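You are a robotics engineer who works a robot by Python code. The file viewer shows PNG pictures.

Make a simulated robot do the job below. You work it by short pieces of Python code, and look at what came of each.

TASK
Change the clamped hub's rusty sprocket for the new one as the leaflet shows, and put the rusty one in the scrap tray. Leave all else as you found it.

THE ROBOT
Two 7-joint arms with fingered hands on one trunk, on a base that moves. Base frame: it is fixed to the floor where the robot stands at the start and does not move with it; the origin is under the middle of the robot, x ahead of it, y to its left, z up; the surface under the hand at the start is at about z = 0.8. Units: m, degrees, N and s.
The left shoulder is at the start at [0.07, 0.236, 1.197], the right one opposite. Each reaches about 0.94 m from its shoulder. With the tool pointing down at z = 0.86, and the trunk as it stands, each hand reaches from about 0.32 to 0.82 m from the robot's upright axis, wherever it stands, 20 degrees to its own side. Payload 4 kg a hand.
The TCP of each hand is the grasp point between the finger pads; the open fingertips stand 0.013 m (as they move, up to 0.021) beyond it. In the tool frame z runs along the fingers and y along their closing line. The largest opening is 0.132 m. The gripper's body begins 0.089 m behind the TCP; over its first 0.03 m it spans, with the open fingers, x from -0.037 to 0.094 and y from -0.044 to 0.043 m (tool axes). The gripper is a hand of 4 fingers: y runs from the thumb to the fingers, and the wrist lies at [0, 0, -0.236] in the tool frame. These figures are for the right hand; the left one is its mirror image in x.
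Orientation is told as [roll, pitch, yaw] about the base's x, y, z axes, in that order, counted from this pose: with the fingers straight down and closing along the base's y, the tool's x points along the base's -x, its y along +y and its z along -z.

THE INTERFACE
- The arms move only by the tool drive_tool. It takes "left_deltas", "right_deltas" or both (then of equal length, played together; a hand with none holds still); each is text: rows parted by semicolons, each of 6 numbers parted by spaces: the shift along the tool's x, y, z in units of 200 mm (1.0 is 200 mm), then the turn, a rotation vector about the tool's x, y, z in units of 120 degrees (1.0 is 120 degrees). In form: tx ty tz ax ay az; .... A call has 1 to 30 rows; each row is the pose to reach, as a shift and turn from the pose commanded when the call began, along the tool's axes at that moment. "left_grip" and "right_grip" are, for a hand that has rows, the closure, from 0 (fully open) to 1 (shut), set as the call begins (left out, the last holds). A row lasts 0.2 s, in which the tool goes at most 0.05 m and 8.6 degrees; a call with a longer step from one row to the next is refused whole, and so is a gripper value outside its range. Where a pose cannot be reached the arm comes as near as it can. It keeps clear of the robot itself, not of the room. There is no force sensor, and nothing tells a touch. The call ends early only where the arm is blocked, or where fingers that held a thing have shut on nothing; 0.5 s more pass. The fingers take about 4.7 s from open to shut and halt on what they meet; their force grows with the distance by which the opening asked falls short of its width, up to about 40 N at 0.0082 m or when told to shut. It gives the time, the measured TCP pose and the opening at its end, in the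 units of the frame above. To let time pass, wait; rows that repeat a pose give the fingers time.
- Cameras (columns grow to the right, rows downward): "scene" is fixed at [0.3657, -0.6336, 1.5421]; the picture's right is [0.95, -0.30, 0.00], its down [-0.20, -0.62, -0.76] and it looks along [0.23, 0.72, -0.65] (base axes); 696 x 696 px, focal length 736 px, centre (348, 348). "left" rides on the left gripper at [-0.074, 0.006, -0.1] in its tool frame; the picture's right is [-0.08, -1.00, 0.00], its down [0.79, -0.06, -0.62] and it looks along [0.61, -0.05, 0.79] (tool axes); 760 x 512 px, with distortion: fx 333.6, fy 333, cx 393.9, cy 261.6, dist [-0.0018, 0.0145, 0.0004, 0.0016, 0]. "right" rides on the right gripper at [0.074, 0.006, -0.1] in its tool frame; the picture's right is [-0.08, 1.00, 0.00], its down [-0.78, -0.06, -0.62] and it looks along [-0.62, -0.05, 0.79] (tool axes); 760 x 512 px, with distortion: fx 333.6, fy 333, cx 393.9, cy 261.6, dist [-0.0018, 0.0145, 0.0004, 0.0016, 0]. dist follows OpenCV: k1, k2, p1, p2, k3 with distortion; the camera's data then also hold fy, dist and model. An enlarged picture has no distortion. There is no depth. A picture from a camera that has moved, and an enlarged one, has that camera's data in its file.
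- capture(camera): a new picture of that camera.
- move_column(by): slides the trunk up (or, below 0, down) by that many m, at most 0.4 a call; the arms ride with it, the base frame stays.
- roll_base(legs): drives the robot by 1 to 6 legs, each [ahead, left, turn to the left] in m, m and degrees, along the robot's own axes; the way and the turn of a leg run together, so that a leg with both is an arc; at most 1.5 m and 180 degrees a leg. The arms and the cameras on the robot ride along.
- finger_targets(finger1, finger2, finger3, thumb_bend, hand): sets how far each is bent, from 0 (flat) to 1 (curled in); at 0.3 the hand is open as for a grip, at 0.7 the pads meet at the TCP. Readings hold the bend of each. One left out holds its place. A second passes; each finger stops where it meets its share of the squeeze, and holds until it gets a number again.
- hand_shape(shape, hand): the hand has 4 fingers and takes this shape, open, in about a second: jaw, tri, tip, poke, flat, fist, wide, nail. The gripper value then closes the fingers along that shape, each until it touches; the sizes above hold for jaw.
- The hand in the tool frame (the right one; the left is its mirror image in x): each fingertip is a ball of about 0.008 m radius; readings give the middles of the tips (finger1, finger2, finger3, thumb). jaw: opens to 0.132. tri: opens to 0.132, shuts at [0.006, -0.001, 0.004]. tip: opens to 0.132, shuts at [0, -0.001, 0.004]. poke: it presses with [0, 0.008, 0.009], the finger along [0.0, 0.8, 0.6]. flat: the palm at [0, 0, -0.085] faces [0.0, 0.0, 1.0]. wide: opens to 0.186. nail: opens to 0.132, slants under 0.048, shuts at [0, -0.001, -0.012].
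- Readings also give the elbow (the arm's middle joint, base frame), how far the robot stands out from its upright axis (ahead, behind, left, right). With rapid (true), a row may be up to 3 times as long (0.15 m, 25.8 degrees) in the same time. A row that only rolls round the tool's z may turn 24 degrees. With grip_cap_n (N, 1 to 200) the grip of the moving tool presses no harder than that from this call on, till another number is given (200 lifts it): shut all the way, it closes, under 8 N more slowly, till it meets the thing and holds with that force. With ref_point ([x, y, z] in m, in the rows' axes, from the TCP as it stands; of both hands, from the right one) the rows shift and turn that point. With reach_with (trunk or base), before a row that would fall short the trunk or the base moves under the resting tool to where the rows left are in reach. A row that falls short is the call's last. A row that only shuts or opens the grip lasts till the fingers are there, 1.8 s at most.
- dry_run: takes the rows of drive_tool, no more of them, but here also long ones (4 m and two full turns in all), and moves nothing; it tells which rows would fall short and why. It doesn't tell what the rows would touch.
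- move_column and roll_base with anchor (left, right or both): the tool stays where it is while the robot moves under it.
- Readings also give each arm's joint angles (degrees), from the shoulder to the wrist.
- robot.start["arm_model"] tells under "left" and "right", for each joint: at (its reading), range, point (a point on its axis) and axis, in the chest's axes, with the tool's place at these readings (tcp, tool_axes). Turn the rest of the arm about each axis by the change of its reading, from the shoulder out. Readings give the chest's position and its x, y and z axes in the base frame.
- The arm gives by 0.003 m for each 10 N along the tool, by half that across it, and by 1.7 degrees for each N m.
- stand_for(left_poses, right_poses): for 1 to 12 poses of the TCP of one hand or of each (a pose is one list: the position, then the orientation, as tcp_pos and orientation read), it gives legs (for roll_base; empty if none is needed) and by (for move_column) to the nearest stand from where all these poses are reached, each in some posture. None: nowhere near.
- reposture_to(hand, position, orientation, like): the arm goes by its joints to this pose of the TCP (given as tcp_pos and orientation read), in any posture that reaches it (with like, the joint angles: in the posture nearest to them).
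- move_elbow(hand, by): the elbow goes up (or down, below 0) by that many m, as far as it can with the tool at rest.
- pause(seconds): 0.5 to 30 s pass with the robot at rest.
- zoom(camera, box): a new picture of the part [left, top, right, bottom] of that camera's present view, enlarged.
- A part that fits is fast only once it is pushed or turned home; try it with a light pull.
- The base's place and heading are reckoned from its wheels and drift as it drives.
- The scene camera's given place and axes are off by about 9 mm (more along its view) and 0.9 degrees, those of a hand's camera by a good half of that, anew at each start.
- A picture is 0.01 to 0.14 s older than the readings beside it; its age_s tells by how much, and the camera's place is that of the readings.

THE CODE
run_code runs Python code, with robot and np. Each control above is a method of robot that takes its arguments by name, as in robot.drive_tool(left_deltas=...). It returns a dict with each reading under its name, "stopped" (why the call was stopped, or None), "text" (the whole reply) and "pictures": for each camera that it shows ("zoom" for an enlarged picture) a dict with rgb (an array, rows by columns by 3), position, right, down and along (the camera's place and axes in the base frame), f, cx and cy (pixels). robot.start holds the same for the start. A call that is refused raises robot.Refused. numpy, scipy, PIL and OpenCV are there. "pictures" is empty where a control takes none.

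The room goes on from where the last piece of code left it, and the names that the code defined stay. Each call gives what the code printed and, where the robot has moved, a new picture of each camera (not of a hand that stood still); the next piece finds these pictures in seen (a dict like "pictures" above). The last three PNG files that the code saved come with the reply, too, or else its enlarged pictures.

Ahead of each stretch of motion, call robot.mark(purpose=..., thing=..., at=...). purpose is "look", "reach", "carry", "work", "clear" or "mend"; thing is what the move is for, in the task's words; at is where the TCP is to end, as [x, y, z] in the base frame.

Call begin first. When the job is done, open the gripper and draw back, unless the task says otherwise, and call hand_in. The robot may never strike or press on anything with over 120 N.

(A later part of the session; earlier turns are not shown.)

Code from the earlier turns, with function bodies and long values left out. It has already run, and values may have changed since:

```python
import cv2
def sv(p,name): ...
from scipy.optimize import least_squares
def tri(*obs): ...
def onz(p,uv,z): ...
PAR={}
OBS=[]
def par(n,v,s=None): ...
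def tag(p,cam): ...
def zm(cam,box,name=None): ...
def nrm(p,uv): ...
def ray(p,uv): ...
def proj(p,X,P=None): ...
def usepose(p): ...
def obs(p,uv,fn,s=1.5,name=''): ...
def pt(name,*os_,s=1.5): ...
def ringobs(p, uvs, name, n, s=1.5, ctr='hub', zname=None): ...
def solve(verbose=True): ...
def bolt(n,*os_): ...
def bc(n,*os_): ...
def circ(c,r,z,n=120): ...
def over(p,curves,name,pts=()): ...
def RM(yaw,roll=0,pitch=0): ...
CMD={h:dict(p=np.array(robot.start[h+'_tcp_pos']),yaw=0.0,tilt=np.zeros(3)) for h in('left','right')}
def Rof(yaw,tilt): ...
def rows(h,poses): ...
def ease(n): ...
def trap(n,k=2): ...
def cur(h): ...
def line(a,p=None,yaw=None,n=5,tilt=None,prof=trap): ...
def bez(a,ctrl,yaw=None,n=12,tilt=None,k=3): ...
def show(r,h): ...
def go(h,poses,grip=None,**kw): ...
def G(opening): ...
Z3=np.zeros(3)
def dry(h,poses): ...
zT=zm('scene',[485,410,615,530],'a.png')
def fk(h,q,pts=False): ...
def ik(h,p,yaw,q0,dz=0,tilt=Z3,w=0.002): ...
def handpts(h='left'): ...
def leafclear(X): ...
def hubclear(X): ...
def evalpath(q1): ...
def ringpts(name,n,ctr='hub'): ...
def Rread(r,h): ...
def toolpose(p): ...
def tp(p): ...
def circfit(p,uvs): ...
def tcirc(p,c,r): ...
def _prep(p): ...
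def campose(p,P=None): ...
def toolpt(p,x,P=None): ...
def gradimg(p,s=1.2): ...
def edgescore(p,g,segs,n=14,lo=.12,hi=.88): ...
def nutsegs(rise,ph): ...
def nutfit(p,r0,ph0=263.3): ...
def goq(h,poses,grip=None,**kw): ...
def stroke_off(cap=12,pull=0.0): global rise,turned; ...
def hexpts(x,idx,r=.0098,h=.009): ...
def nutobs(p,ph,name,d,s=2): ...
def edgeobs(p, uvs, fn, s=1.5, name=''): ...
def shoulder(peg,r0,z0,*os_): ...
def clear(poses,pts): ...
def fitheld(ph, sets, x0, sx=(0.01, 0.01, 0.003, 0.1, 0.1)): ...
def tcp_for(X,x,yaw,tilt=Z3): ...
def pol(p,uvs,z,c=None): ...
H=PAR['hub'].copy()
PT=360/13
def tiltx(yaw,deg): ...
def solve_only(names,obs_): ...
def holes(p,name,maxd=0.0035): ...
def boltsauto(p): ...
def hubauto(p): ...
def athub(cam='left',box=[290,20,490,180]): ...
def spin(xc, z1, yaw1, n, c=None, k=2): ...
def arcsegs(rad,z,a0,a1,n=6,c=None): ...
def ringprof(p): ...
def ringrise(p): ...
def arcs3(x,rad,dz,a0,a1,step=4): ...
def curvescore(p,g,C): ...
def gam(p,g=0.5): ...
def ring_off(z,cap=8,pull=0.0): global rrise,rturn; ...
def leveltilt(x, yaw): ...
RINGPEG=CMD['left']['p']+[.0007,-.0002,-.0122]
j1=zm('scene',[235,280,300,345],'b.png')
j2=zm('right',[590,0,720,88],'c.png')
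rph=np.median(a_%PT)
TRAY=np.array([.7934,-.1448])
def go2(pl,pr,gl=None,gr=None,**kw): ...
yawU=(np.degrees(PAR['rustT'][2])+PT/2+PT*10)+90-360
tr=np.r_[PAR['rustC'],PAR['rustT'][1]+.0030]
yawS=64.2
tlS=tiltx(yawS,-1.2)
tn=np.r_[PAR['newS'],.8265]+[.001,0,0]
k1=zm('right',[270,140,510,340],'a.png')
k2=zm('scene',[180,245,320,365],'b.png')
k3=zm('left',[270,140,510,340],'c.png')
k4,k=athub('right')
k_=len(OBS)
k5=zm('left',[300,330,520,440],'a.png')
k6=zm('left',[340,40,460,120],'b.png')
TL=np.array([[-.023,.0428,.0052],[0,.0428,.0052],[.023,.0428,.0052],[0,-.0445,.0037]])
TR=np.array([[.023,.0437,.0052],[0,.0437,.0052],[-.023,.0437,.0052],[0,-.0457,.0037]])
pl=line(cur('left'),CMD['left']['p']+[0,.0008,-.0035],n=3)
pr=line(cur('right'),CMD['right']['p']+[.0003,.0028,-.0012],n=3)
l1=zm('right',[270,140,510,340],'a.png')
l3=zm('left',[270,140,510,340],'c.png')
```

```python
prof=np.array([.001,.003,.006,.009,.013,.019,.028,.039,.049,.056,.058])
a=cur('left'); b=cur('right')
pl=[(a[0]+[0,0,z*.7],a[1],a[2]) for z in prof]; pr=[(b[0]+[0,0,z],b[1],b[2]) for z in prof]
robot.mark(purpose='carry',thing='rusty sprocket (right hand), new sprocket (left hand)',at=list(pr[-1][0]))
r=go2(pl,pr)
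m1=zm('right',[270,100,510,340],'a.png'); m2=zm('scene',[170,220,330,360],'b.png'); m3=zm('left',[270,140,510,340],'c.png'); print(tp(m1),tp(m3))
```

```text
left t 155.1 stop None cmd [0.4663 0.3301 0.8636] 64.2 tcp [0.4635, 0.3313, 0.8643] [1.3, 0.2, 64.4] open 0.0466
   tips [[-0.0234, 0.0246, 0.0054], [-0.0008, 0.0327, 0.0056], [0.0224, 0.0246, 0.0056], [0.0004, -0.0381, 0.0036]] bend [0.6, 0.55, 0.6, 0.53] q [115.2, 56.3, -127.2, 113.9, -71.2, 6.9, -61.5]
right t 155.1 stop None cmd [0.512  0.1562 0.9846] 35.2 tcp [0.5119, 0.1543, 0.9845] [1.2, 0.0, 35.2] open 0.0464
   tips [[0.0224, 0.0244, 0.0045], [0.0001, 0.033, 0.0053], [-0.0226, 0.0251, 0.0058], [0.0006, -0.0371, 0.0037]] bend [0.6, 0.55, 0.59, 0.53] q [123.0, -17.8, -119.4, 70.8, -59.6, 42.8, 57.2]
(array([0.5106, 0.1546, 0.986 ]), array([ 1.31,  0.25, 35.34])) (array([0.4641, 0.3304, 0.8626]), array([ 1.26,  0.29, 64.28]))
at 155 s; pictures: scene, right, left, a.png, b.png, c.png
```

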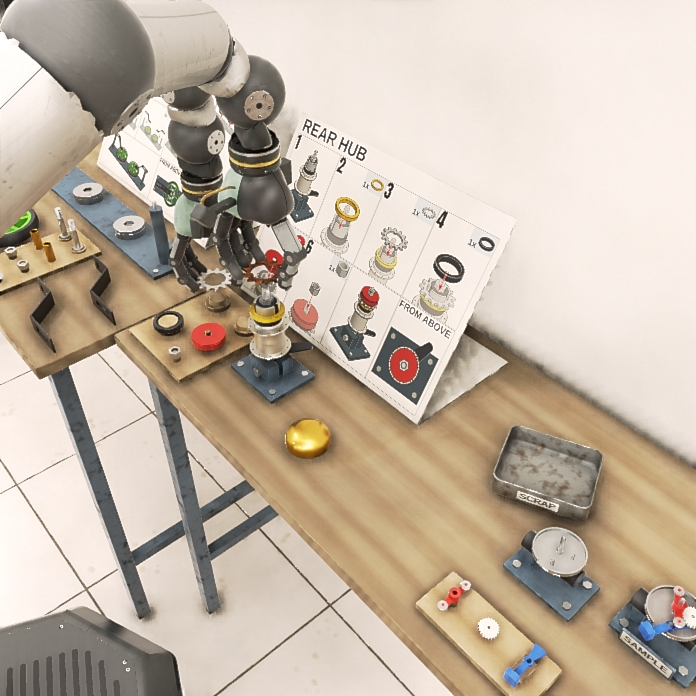

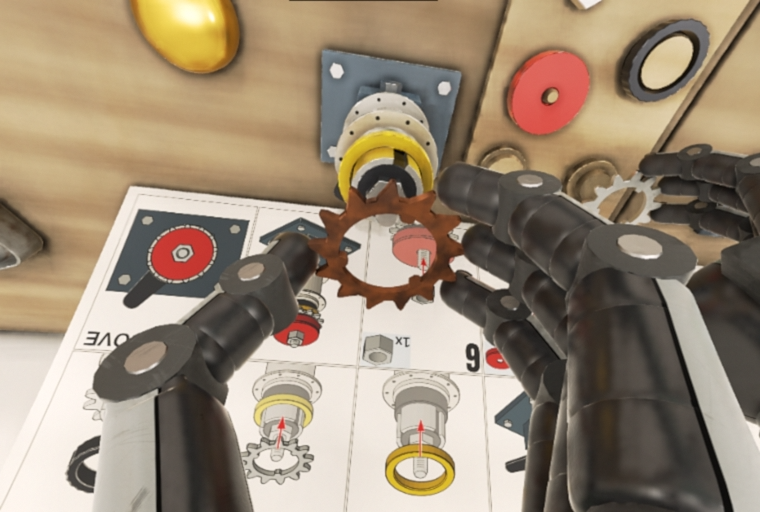

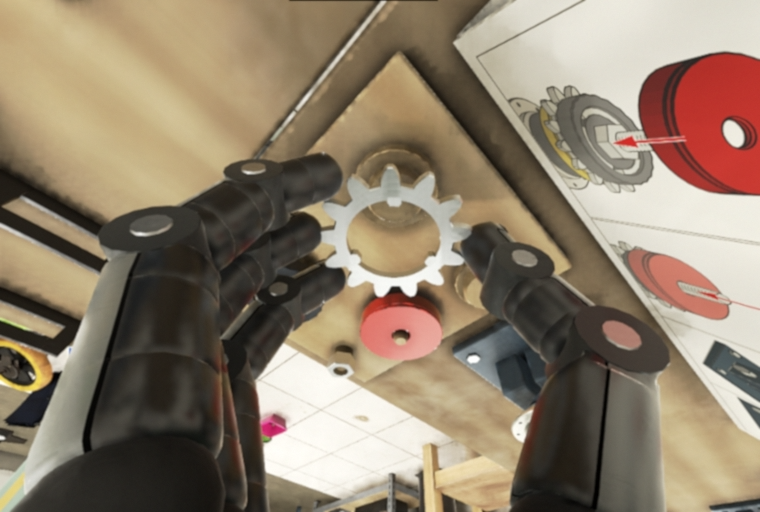

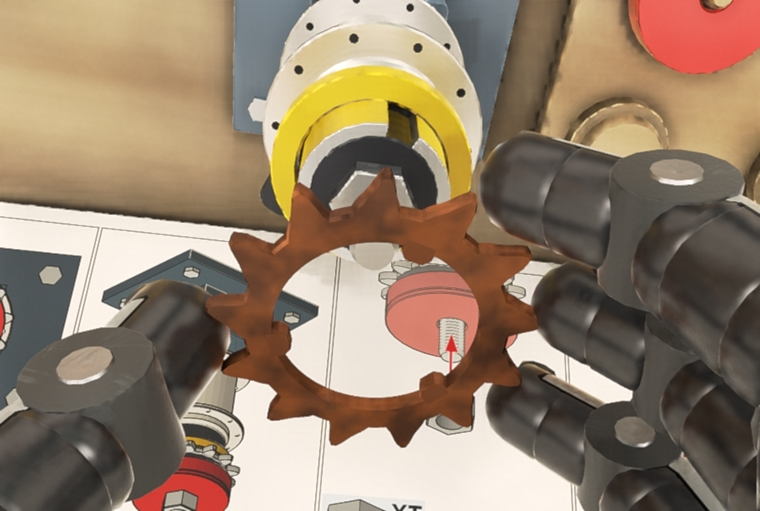

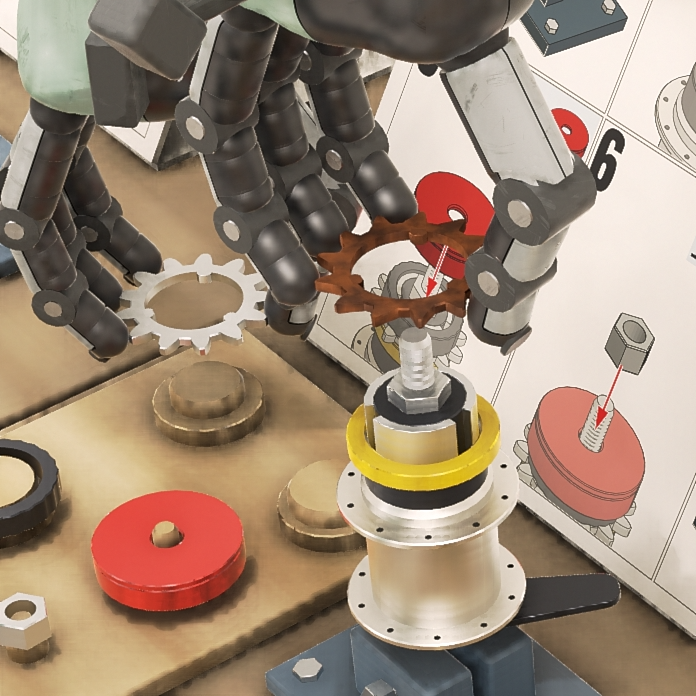

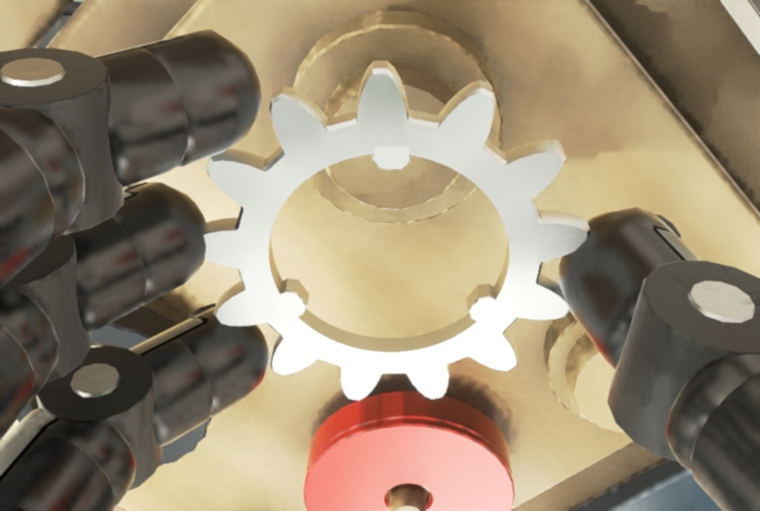

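```python
mf=tag(seen['right'],'right'); _=athub('right')
def intool(p,X):
    o=toolpt(p,[0,0,0]); A=toolpt(p,np.eye(3))-o; return A@(X-o)
for nm,a,b in(('f1 dip',(531,181),(232,230)),('f1 pip',(640,246),(194,128)),('th ip',(251,271),(487,283)),('th mp',(145,358),(522,217))):
    X,e=tri((mf,a),(m2,b)); print(nm,intool(mf,X),e)
E=np.array([[np.cos(np.radians(48)),np.sin(np.radians(48))],[np.cos(np.radians(138)),np.sin(np.radians(138))]])
print(np.array([E@(onz(zT,uv,.828)[:2]-TRAY) for uv in[(190,113),(590,238),(75,403),(520,548),(136,140),(50,360),(629,285),(565,530)]]))
print('table',onz(zT,(100,497),.80),E@(onz(zT,(100,497),.80)[:2]-TRAY))
def spheres(op=0.005):
    out=[]
    for x,y,ky,kz in((.023,.0245,.046,-.009),(0,.033,.052,-.011),(-.023,.025,.046,-.009)):
        for s in np.linspace(0,1,5): out.append([x,y+(ky-y)*s,.005+(kz-.005)*s,.0095+.002*s])
    for s in np.linspace(0,1,5): out.append([0,-.037-op-.014*s,.0035-.024*s,.011+.002*s])
    for a in np.radians(np.arange(0,360,20)): out.append([.027*np.cos(a),-.001+.027*np.sin(a),.0045,.0025])
    return np.array(out)
SP=spheres()
def trayclear(p,yaw,tl,hs=(.049,.060)):
    X=SP[:,:3]@Rof(yaw,tl).T+p; q=np.abs((X[:,:2]-TRAY)@E.T)-(np.array(hs)-.012)
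    sd=np.linalg.norm(np.maximum(q,0),axis=1)+np.minimum(q.max(1),0)-.012
    wall=np.hypot(sd,np.maximum(X[:,2]-.829,0))-SP[:,3]; fl=X[:,2]-.803-SP[:,3]
    return min(wall.min(),fl.min()),fl[20:].min()
def lean(t,d=7): return -t*np.array([-np.sin(np.radians(d)),np.cos(np.radians(d)),0])
for z in(.824,.827,.83,.833):
    best=sorted([(trayclear(np.r_[TRAY+[dx,dy],z],yaw,lean(15)),yaw,round(dx,3),round(dy,3)) for yaw in range(-20,90,5) for dx in np.arange(-.014,.002,.002) for dy in np.arange(-.014,.015,.002)],reverse=True)[:2]; print(z,best)
```

```text
upf 5 lof 4 bNL bNR 
pose_right [-0.0005 -0.0015 -0.0004  0.0007  0.0004  0.0004] +- [0.0017 0.0018 0.0027 0.0002 0.0002 0.0005]
[('upf:right', 0.3), ('lof:right', 0.3), ('bNL:right', 0.2), ('bNR:right', 0.1)]
tcp-hub [-0.0005  0.0013  0.9864] true-cmd [-0.0007 -0.0012  0.0018]
f1 dip [ 0.0315  0.0402 -0.0097] [0.0, 0.0]
f1 pip [ 0.0332  0.0493 -0.0428] [0.0003, 0.0003]
th ip [ 0.011  -0.0419 -0.0154] [0.0, 0.0]
th mp [ 0.0112 -0.0566 -0.0456] [0.0004, 0.0004]
[[ 0.0505  0.048 ]
 [ 0.0492 -0.049 ]
 [-0.049   0.0505]
 [-0.0487 -0.05  ]
 [ 0.0363  0.0579]
 [-0.039   0.0591]
 [ 0.0381 -0.0599]
 [-0.0398 -0.0583]]
table [ 0.73  -0.155  0.8  ] [-0.05    0.0403]
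0.824 [((np.float64(0.00039382520446491244), np.float64(0.0071883420738168575)), 10, np.float64(0.0), np.float64(-0.006)), ((np.float64(-0.00010704046104508501), np.float64(0.007269248060218838)), 15, np.float64(0.0), np.float64(-0.006))]
0.827 [((np.float64(0.0028929595389549177), np.float64(0.01026924806021884)), 15, np.float64(0.0), np.float64(-0.01)), ((np.float64(0.0024436740659759624), np.float64(0.01027552952470351)), 20, np.float64(0.0), np.float64(-0.01))]
0.83 [((np.float64(0.003739357830890898), np.float64(0.013269248060218843)), 15, np.float64(0.0), np.float64(-0.012)), ((np.float64(0.003364886753867853), np.float64(0.013269248060218843)), 15, np.float64(0.0), np.float64(-0.01))]
0.833 [((np.float64(0.0049790943833407895), np.float64(0.016269248060218847)), 15, np.float64(0.0), np.float64(-0.012)), ((np.float64(0.004082481224572195), np.float64(0.016269248060218847)), 15, np.float64(0.0), np.float64(-0.01))]
at 155 s; pictures: 263_zoom.png
```

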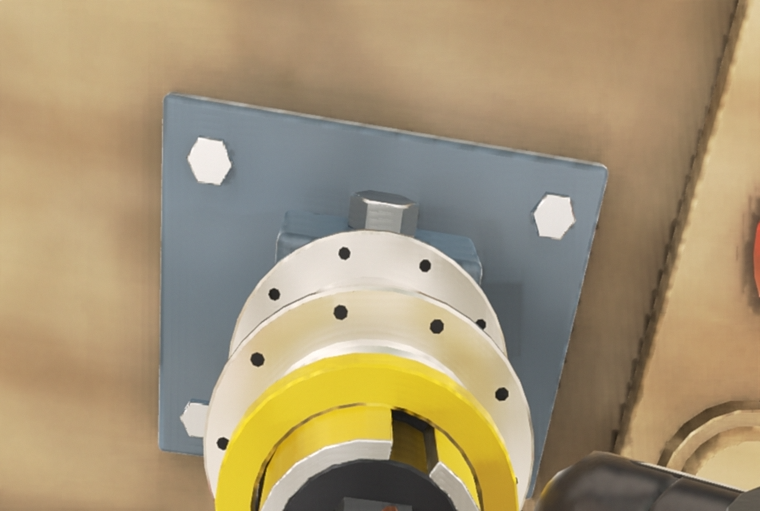

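```python
def spheres(op=0.004,fo=0.003):
    out=[]
    for x,y,ky,kz in((.023,.0245+fo,.040+fo,-.01),(0,.033+fo,.046+fo,-.011),(-.023,.025+fo,.040+fo,-.01)):
        for s in np.linspace(0,1,5): out.append([x,y+(ky-y)*s,.005+(kz-.005)*s,.0095+.001*s])
    for s in np.linspace(0,1,5): out.append([0,-.037-op-.005*s,.0035-.019*s,.011+.001*s])
    for a in np.radians(np.arange(0,360,20)): out.append([.027*np.cos(a),-.001+.027*np.sin(a),.0045,.0025])
    return np.array(out)
SP=spheres()
for z in(.827,.829,.831):
    best=sorted([(np.round(trayclear(np.r_[TRAY+[dx,dy],z],yaw,lean(16),(.0485,.058)),4).tolist(),yaw,round(float(dx),3),round(float(dy),3)) for yaw in range(-20,90,5) for dx in np.arange(-.008,.004,.002) for dy in np.arange(-.014,.015,.002)],reverse=True)[:4]; print(z,best)
for t in(15,16,17,18):
    print(t,end=' '); dry('right',[([.62,-.05,.98],30,lean(t/2)),([.775,-.15,.91],20,lean(t)),([.793,-.150,.86],20,lean(t)),([.793,-.150,.829],20,lean(t))])
```

```text
0.827 [([0.0032, 0.0097], 5, 0.002, -0.006), ([0.003, 0.0098], 10, 0.002, -0.006), ([0.003, 0.0098], 10, 0.002, -0.008), ([0.003, 0.0098], 10, 0.002, -0.01)]
0.829 [([0.005, 0.0118], 10, 0.002, -0.008), ([0.0044, 0.0118], 15, 0.002, -0.008), ([0.0044, 0.0118], 15, 0.0, -0.01), ([0.0042, 0.0118], 10, 0.002, -0.01)]
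0.831 [([0.0058, 0.0138], 10, 0.002, -0.008), ([0.0051, 0.0138], 15, 0.002, -0.008), ([0.0051, 0.0138], 10, 0.002, -0.01), ([0.005, 0.0138], 15, 0.0, -0.01)]
15 every row is in reach
16 every row is in reach
17 every row is in reach
18 every row is in reach
at 155 s; pictures: scene
```

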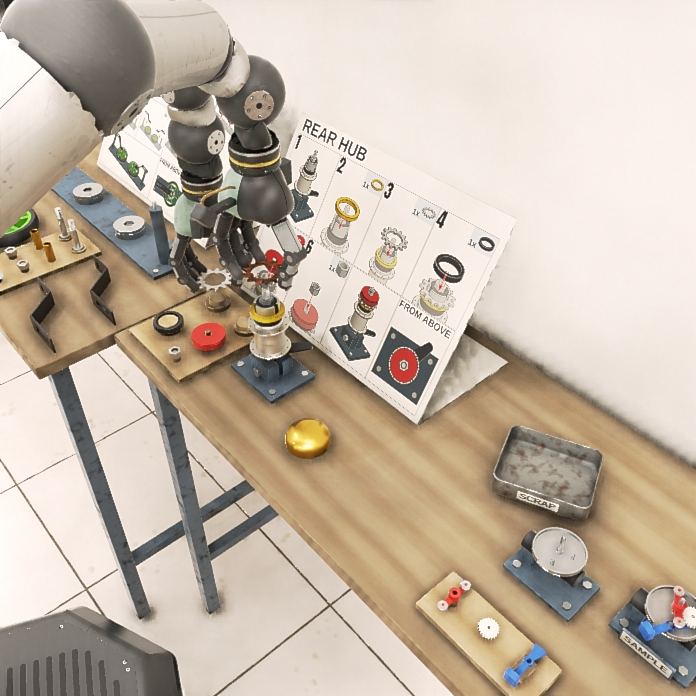

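```python
def fitsprk(ph,sets,x0):
    # x: top centre (3), tilt (2), tooth phase, tool frame
    def pts(x):
        R=cv2.Rodrigues(np.r_[x[3:5],0.])[0]; a=x[5]+np.arange(13)*2*np.pi/13
        return toolpt(ph,np.c_[.0292*np.cos(a),.0292*np.sin(a),np.zeros(13)]@R.T+x[:3])
    ks=[np.argmin(np.linalg.norm(proj(p,pts(x0))[None]-np.array(uv)[:,None],axis=2),axis=1) for p,uv,s in sets]
    f=lambda x:np.concatenate([((proj(p,pts(x)[k])-np.array(uv))/s).ravel() for (p,uv,s),k in zip(sets,ks)])
    s=least_squares(f,x0,x_scale=1e-3); sd=np.sqrt(np.diag(np.linalg.inv(s.jac.T@s.jac)))
    print('sprocket',s.x[:3],np.degrees(s.x[3:]).round(2),'+-',sd[:3],np.degrees(sd[3:]).round(2),'rms',round(float(np.sqrt(np.mean(s.fun**2))),2)); return s.x
sp0=fitsprk(l3,[(l3,[(378,71),(485,92),(559,152),(584,237),(567,310),(511,368),(435,399),(353,400),(275,371),(214,317),(189,246),(206,169),(274,99)][:10]+[(206,169),(274,99)],2)],np.array([0,-.0015,.0025,0,0,np.pi/2]))
spH=fitsprk(m3,[(m3,[(381,72),(488,92),(561,154),(587,238),(569,311),(513,368),(437,398),(355,399),(277,371),(216,317),(208,169),(277,100)],2)],sp0)
tl=leveltilt(spH,yawS); print(tl,tlS)
tn=tcp_for(np.r_[H,.934+.004+.004],spH[:3],yawS+.4,tlS)+[.0005,.0003,0]
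pl=bez(cur('left'),[[.46,.33,.95],[.46,.31,1.03],[tn[0],tn[1],1.05],[tn[0],tn[1],1.0],[tn[0],tn[1],.98],tn],yawS+.4,n=20)
pr=bez(cur('right'),[[.54,.04,1.0],[.66,-.12,.99],[.785,-.15,.93],[.794,-.151,.853]],10,n=20,tilt=lean(16))
print(clear(pl,[[0,-.037,.015],[.023,.025,.015],[.029,0,.007]])); print(np.array([p[0] for p in pl])[-8:])
print(robot.dry_run(left_deltas=rows('left',pl),right_deltas=rows('right',pr))['text'].split('\n')[0])
robot.mark(purpose='carry',thing='rusty sprocket to the scrap tray (right hand), new sprocket to the hub (left hand)',at=[.7945,-.152,.8275])
r=go2(pl,pr)
o1=zm('right',[190,90,590,380],'a.png'); o2=zm('scene',[470,370,630,530],'b.png'); o3=zm('left',[270,140,510,340],'c.png'); print(tp(o1),tp(o3))
o4,ko=athub('left')
```

```text
sprocket [-0.0009 -0.0013  0.0022] [ 0.79 -0.57 90.15] +- [0.0003 0.0001 0.0004] [0.53 0.51 0.22] rms 0.7
sprocket [-0.0009 -0.0017  0.0021] [ 0.89 -0.98 90.2 ] +- [0.0003 0.0001 0.0004] [0.53 0.51 0.22] rms 0.63
[-0.4987  1.2259  0.    ] [ 0.5223  1.0804 -0.    ]
[0.131 0.13  0.128 0.12  0.107 0.091 0.074 0.059 0.048 0.041 0.038 0.034 0.027 0.019 0.01  0.005 0.    0.    0.    0.   ]
[[0.5058 0.1683 1.001 ]
 [0.5081 0.1611 0.9926]
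 [0.5094 0.1568 0.983 ]
 [0.5101 0.1547 0.9726]
 [0.5103 0.1539 0.9618]
 [0.5104 0.1538 0.9532]
 [0.5104 0.1538 0.9472]
 [0.5104 0.1538 0.9441]]
every row is in reach
left t 159.9 stop None cmd [0.5104 0.1538 0.9441] 64.6 tcp [0.5097, 0.1555, 0.9459] [1.4, 0.3, 64.8] open 0.0461
   tips [[-0.0234, 0.0246, 0.0054], [-0.0008, 0.0327, 0.0056], [0.0225, 0.0252, 0.0058], [0.0005, -0.0365, 0.0034]] bend [0.6, 0.55, 0.6, 0.53] q [121.6, 28.2, -122.4, 107.3, -67.0, 22.5, -39.8]
right t 159.9 stop None cmd [ 0.794 -0.151  0.853] 10.0 tcp [0.7957, -0.1522, 0.854] [-1.1, -16.0, 10.4] open 0.0464
   tips [[0.0224, 0.0244, 0.0045], [0.0001, 0.033, 0.0053], [-0.0226, 0.0251, 0.0058], [0.0006, -0.0371, 0.0037]] bend [0.6, 0.55, 0.59, 0.53] q [94.0, 1.3, -129.9, 30.8, -54.6, 27.0, 32.5]
(array([ 0.7938, -0.1524,  0.8529]), array([ -1.1 , -15.72,  10.5 ])) (array([0.5091, 0.1545, 0.9446]), array([ 1.4 ,  0.33, 64.78]))
upf 3 lof 4 bNL bFL 
pose_left_ [-0.0007 -0.0004 -0.0006 -0.0005 -0.0011 -0.0001] +- [0.0017 0.0017 0.003  0.0002 0.0002 0.0005]
[('upf:left', 0.1), ('lof:left', 0.2), ('bNL:left', 0.7), ('bFL:left', 0.4)]
tcp-hub [-0.0031 -0.0003  0.9445] true-cmd [-0.0017 -0.0004  0.0004]
at 160 s; pictures: scene, right, left, a.png, b.png, c.png
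```

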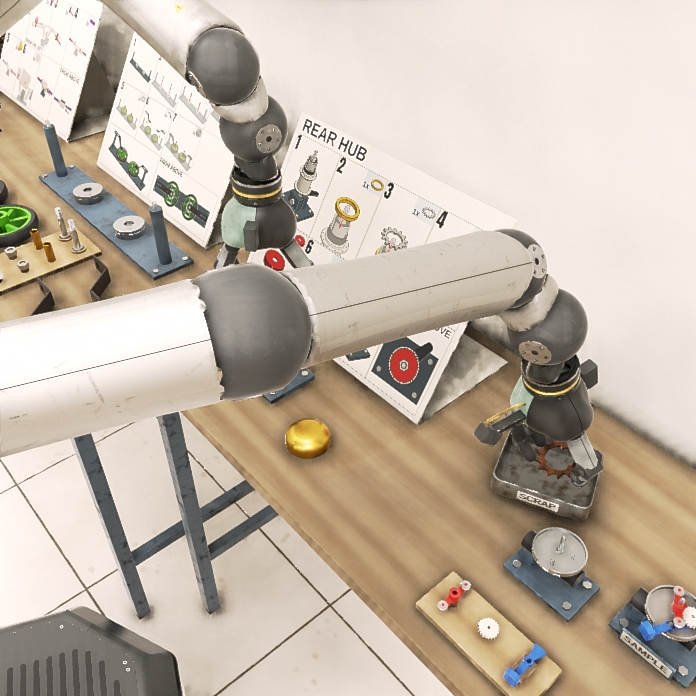

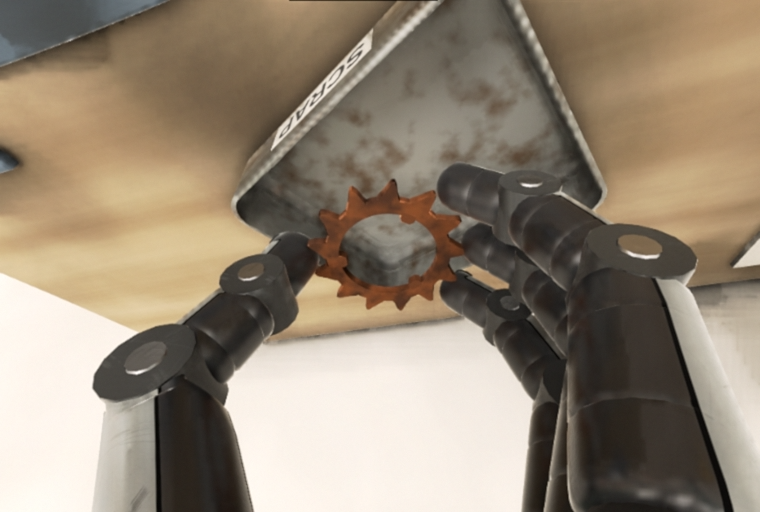

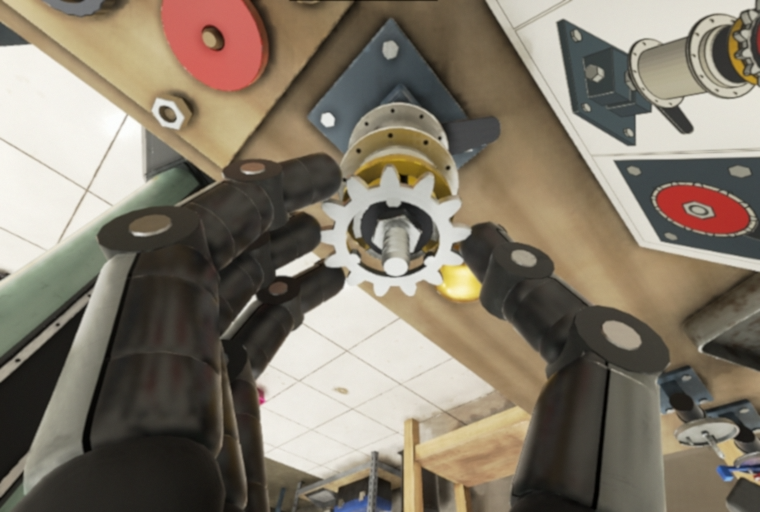

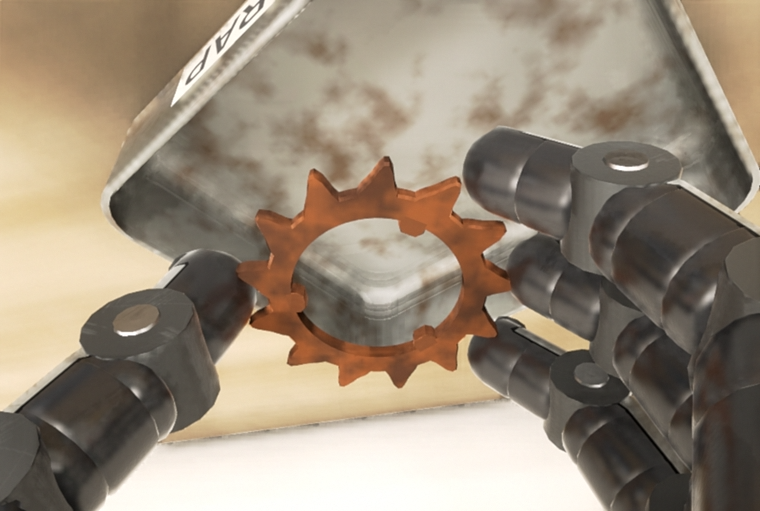

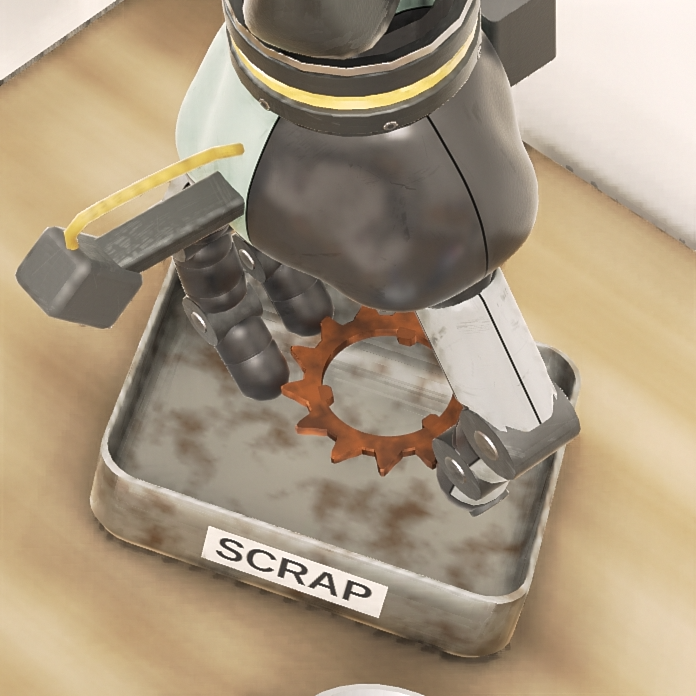

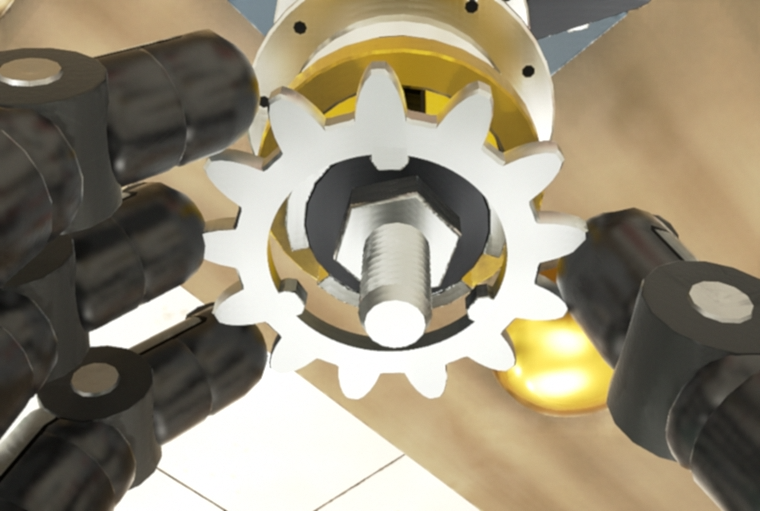

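```python
of=tag(seen['right'],'right')
q=np.array([E@(onz(of,uv,.828)[:2]-TRAY) for uv in[(265,170),(420,14),(520,20),(590,165),(265,235)]]); print(q)
assert abs(q[0,0]+.049)<.004 and abs(q[2,1]-.059)<.004
tg=np.array([.7945,-.151,.8272])
robot.mark(purpose='carry',thing='rusty sprocket',at=list(tg))
r=go('right',line(cur('right'),tg,n=5))
robot.mark(purpose='clear',thing='rusty sprocket',at=list(tg))
r=robot.finger_targets(finger1=0.57,finger2=0.525,finger3=0.565,thumb_bend=0.495,hand='right'); show(r,'right')
o1=zm('right',[190,60,590,350],'a.png'); o2=zm('scene',[470,370,630,530],'b.png')
```

```text
[[-0.0498 -0.025 ]
 [-0.0494  0.0439]
 [-0.0321  0.0611]
 [ 0.0245  0.0602]
 [-0.0311 -0.0565]]
right t 161.9 stop None cmd [ 0.7945 -0.151   0.8272] 10.0 tcp [0.7931, -0.1511, 0.8297] [-1.1, -16.0, 10.3] open 0.0464
   tips [[0.0224, 0.0244, 0.0045], [0.0001, 0.033, 0.0053], [-0.0226, 0.0251, 0.0058], [0.0006, -0.0371, 0.0037]] bend [0.6, 0.55, 0.59, 0.53] q [91.3, 0.9, -130.0, 29.3, -53.0, 26.0, 32.6]
right t 162.9 stop None cmd [ 0.7945 -0.151   0.8272] 10.0 tcp [0.7931, -0.1514, 0.8297] [-1.1, -16.0, 10.4] open 0.0646
   tips [[0.0222, 0.0317, 0.0049], [-0.0001, 0.0383, 0.0051], [-0.0231, 0.0311, 0.0064], [-0.0005, -0.0447, 0.003]] bend [0.56, 0.52, 0.56, 0.48] q [91.3, 0.8, -130.0, 29.2, -53.0, 26.0, 32.5]
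at 163 s; pictures: scene, right, a.png, b.png
```

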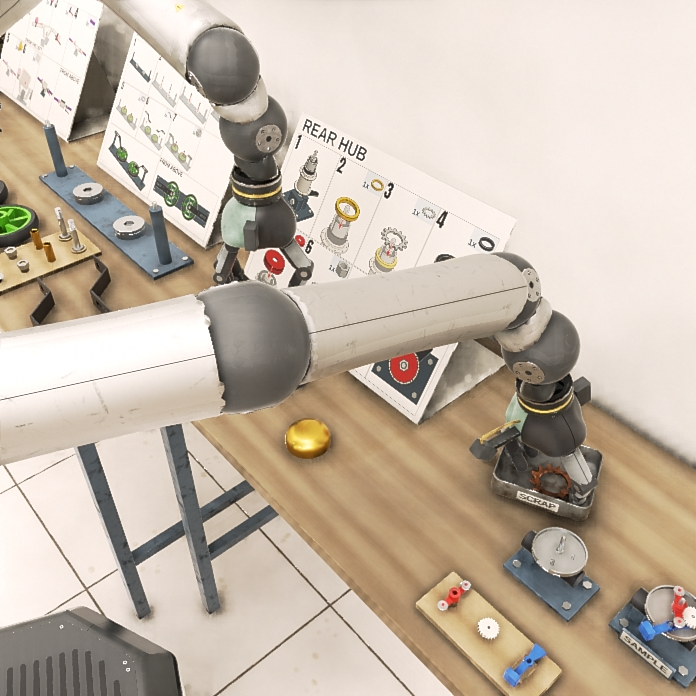

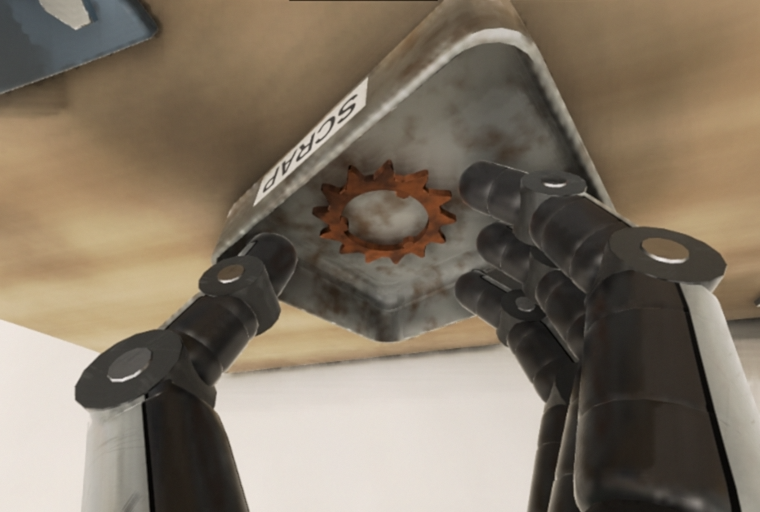

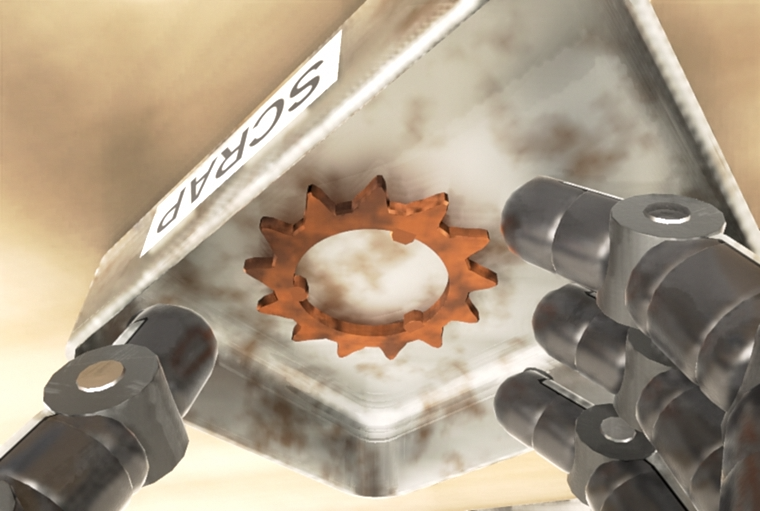

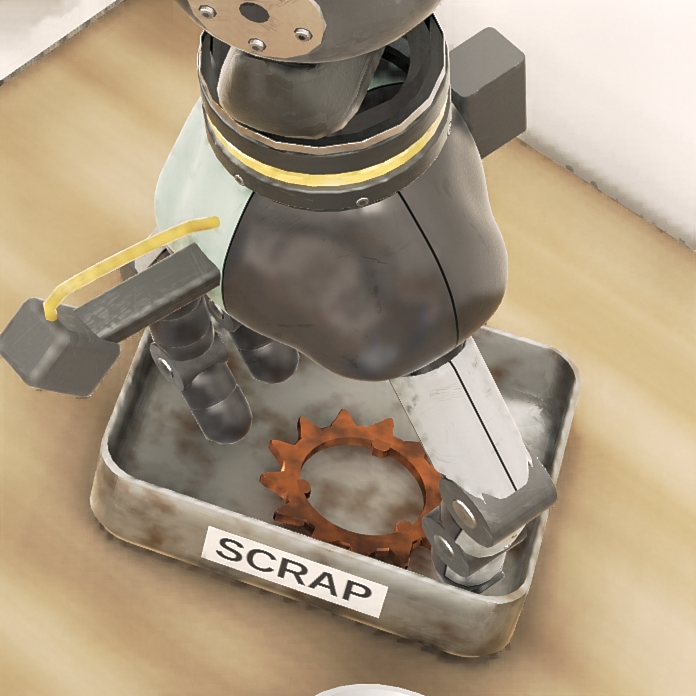

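```python
tg=np.array([.565,-.05,1.13])
robot.mark(purpose='clear',thing='rusty sprocket',at=list(tg))
path=bez(cur('right'),[[.79,-.151,.93],[.68,-.13,1.05],tg],10,n=15,tilt=Z3)
dry('right',path)
r=go('right',path)
o3=zm('left',[270,140,510,340],'a.png'); o2=zm('scene',[230,262,305,337],'b.png'); o5=zm('right',[610,20,750,115],'c.png')
o4,ko=athub('left')
```

```text
every row is in reach
right t 166.9 stop None cmd [ 0.565 -0.05   1.13 ] 10.0 tcp [0.5651, -0.0501, 1.1298] [0.0, 0.0, 9.8] open 0.0643
   tips [[0.0222, 0.0317, 0.0049], [-0.0001, 0.0383, 0.0051], [-0.0231, 0.0311, 0.0064], [-0.0005, -0.0447, 0.003]] bend [0.56, 0.52, 0.56, 0.48] q [138.5, 4.6, -126.2, 79.0, -70.9, 52.8, 57.8]
upf 3 lof 4 bNL bFL 
pose_left_ [-0.0005 -0.0004 -0.0003 -0.0006 -0.0007 -0.0001] +- [0.0017 0.0017 0.003  0.0002 0.0002 0.0005]
[('upf:left', 0.2), ('lof:left', 0.3), ('bNL:left', 0.7), ('bFL:left', 0.5)]
tcp-hub [-0.0033  0.0003  0.9446] true-cmd [-0.0019  0.0002  0.0005]
at 167 s; pictures: scene, right, a.png, b.png, c.png
```

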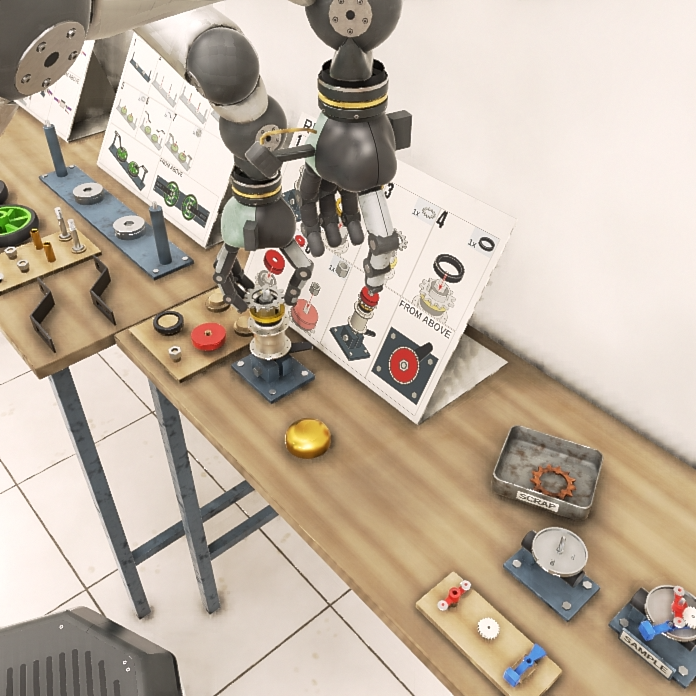

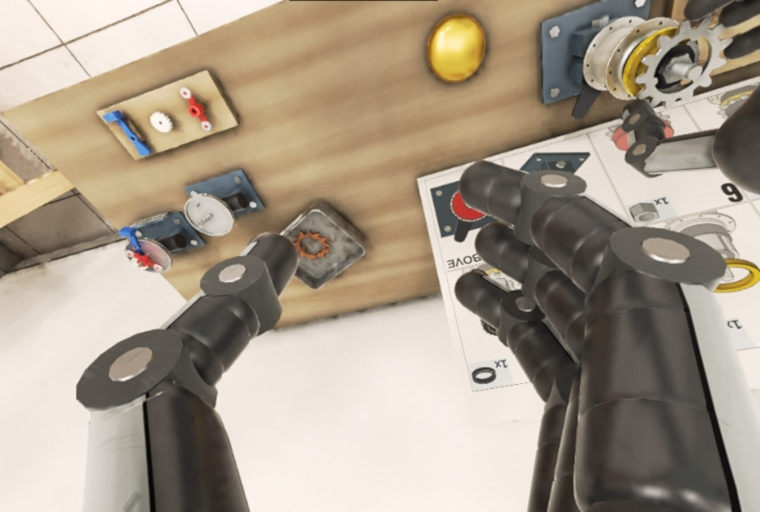

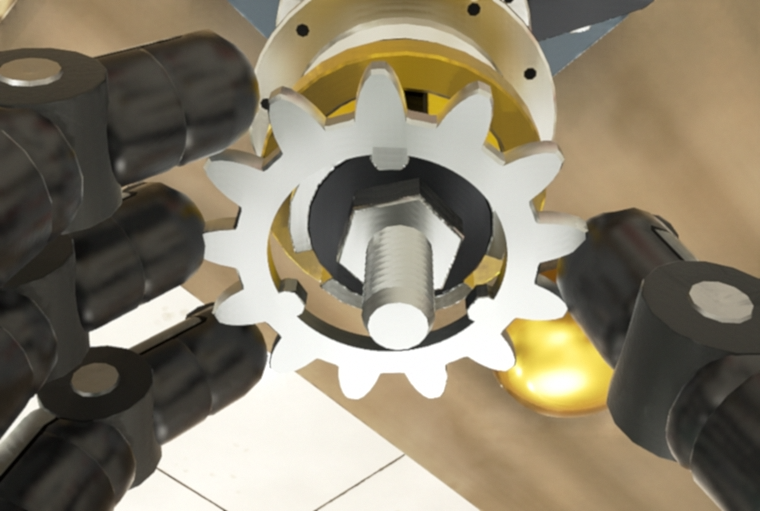

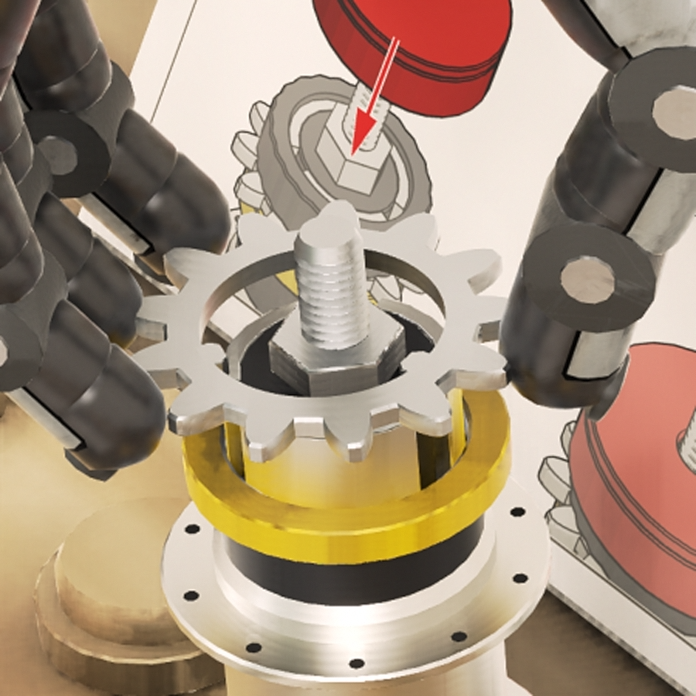

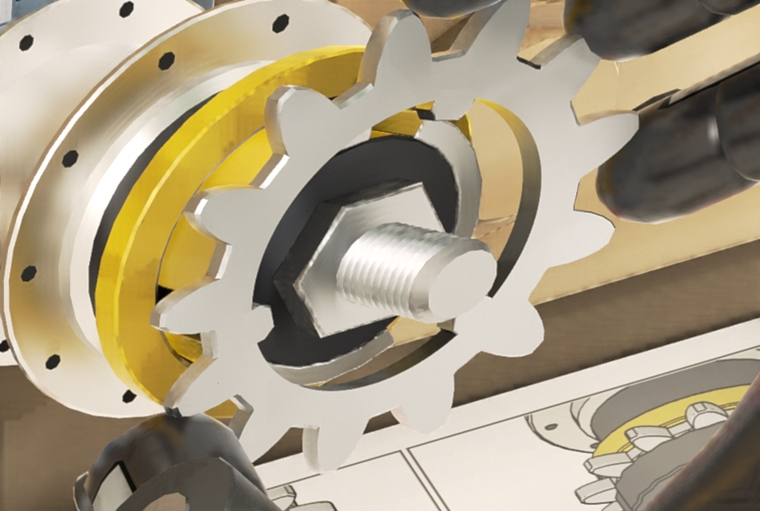

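```python
obs(o3,(398,326),lambda P:np.r_[P['hub'],P['ztop']],1.5,'axle'); ringobs(o3,[(357,207),(422,193),(464,238),(338,262)],'lockT',6,1.5)
solve_only([o3['pid']],OBS[ko:])
k=len(OBS); ringobs(o5,[(280,23),(166,60),(70,158),(28,273),(53,361)],'upf',10,1.2); ringobs(o5,[(126,9),(26,42)],'lof',10,1.2); obs(o5,(462,285),lambda P:np.r_[P['hub'],P['ztop']],1.5,'axle'); ringobs(o5,[(342,208),(421,182),(322,337),(297,283)],'lockT',6,1.5)
solve_only([o5['pid']],OBS[k:])
bore=fitheld(o3,[(o3,[(270,250),(290,196),(335,163),(440,166),(485,195),(509,245),(503,283),(470,328),(430,347),(385,352),(340,342),(305,322),(277,287)],.0178,0),(o2,[(201,333),(215,292),(260,259),(380,253),(425,275),(446,315),(435,345),(385,385),(325,398),(265,392),(230,378)]*6,.0178,0),(o5,[(252,295),(275,225),(330,155),(390,116),(485,100),(525,122),(541,180),(527,240),(500,288),(440,348),(390,379),(325,391),(275,372)]*6,.0178,0)],spH[:5].copy())
spH=fitsprk(o3,[(o3,[(380,72),(488,92),(561,154),(587,238),(569,311),(513,368),(437,398),(355,399),(277,371),(216,317),(208,169),(277,100)],2),(o2,[(355,443),(256,445),(172,421),(443,420),(503,372),(498,253),(168,254),(339,200)],3),(o5,[(289,87),(399,14),(200,212),(161,321),(326,471),(540,348),(613,232),(637,118)],3)],spH)
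def report(p,x):
    c=toolpt(p,x[:3]); n=toolpt(p,x[:3]+cv2.Rodrigues(np.r_[x[3:5],0.])[0][:,2])-c
    print('centre-hub (mm)',((c-np.r_[H,0])*1000).round(2),'lean of axis (deg)',np.degrees(-n[:2]).round(1)); return c
c=report(o3,bore); report(o3,spH)
d=toolpt(o3,spH[:3]+[np.cos(spH[5]),np.sin(spH[5]),0])-toolpt(o3,spH[:3]); print('tooth dir (154.3 on the peg, want 154.7)',np.degrees(np.arctan2(d[1],d[0])))
```

```text
pose_left_ [-0.0002 -0.0017 -0.0007 -0.0007 -0.0007  0.0002] +- [0.0016 0.0014 0.0029 0.0001 0.0002 0.0004]
[('upf:left', 0.4), ('lof:left', 0.3), ('bNL:left', 0.6), ('bFL:left', 0.6), ('axle:left', 0.7), ('lockT:left', 1.1)]
pose_right [ 0.0017  0.0015  0.0011 -0.0008 -0.0003  0.0012] +- [0.0019 0.0013 0.003  0.0007 0.0007 0.0006]
[('upf:right', 0.5), ('lof:right', 0.2), ('axle:right', 0.7), ('lockT:right', 1.1)]
held [-0.0005 -0.0016  0.0023] tilt [ 1.7 -1.3] rms 0.22
sprocket [-0.0006 -0.0016  0.0026] [ 1.26 -0.96 90.09] +- [0.0001 0.0001 0.0001] [0.32 0.28 0.13] rms 0.86
centre-hub (mm) [ -1.78   0.17 942.47] lean of axis (deg) [-0.8 -0.8]
centre-hub (mm) [ -1.8    0.2  942.14] lean of axis (deg) [-0.2 -0.6]
tooth dir (154.3 on the peg, want 154.7) 154.64183007637502
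at 167 s; pictures: none, as the robot has not moved
```

```python
def track(p0,p1,uv,w=30,s=40):
    x,y=int(uv[0]),int(uv[1]); T=p0['rgb'][y-w:y+w,x-w:x+w]; I=p1['rgb'][y-w-s:y+w+s,x-w-s:x+w+s]
    M=cv2.matchTemplate(I,T,cv2.TM_CCOEFF_NORMED); j,i=np.unravel_index(M.argmax(),M.shape)
    sub=lambda a,b,c:0.5*(a-c)/(a-2*b+c)
    return np.array([uv[0]+i-s+sub(*M[j,i-1:i+2]),uv[1]+j-s+sub(*M[j-1:j+2,i])]),M.max()
def relocate(pprev,uvprev):
    p=zm('left',[270,140,510,340],'a.png'); p4=zm('left',[290,20,490,180]); k=len(OBS); hubauto(p4)
    uv,sc=track(pprev,p,uvprev); print('axle',uv,round(float(sc),2)); obs(p,uv,lambda P:np.r_[P['hub'],P['ztop']],1.0,'axle'); solve_only([p['pid']],OBS[k:])
    print('true-cmd',toolpt(p,[0,0,0])-CMD['left']['p']); return p,uv
tg=CMD['left']['p']+[.0018,-.0002,-.0030]
robot.mark(purpose='carry',thing='new sprocket',at=list(tg-[0,0,.0135]))
r=go('left',line(cur('left'),tg,n=3,tilt=CMD['left']['tilt']+[-.4,.2,0]))
q1,uv1=relocate(o3,(398,326)); c=report(q1,bore); q2=zm('scene',[230,262,305,337],'b.png')
```

```text
left t 168.0 stop None cmd [0.5122 0.1536 0.9411] 64.6 tcp [0.5105, 0.1556, 0.9425] [1.4, 0.7, 64.9] open 0.0461
   tips [[-0.0234, 0.0246, 0.0054], [-0.0008, 0.0327, 0.0056], [0.0225, 0.0252, 0.0058], [0.0005, -0.0365, 0.0034]] bend [0.6, 0.55, 0.6, 0.53] q [121.1, 28.4, -122.6, 106.7, -66.7, 22.6, -40.3]
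upf 3 lof 4 bFL 
axle [384.7573 347.8042] 0.56
pose_left_ [ 0.003  -0.0008  0.0003  0.0002 -0.0002  0.    ] +- [0.0019 0.0015 0.0034 0.0001 0.0002 0.0004]
[('upf:left', 0.3), ('lof:left', 0.3), ('bFL:left', 0.4), ('axle:left', 0.1)]
true-cmd [-0.0017  0.001   0.0005]
centre-hub (mm) [  0.37   0.71 939.28] lean of axis (deg) [-0.6 -0.5]
at 168 s; pictures: scene, left, a.png, b.png
```

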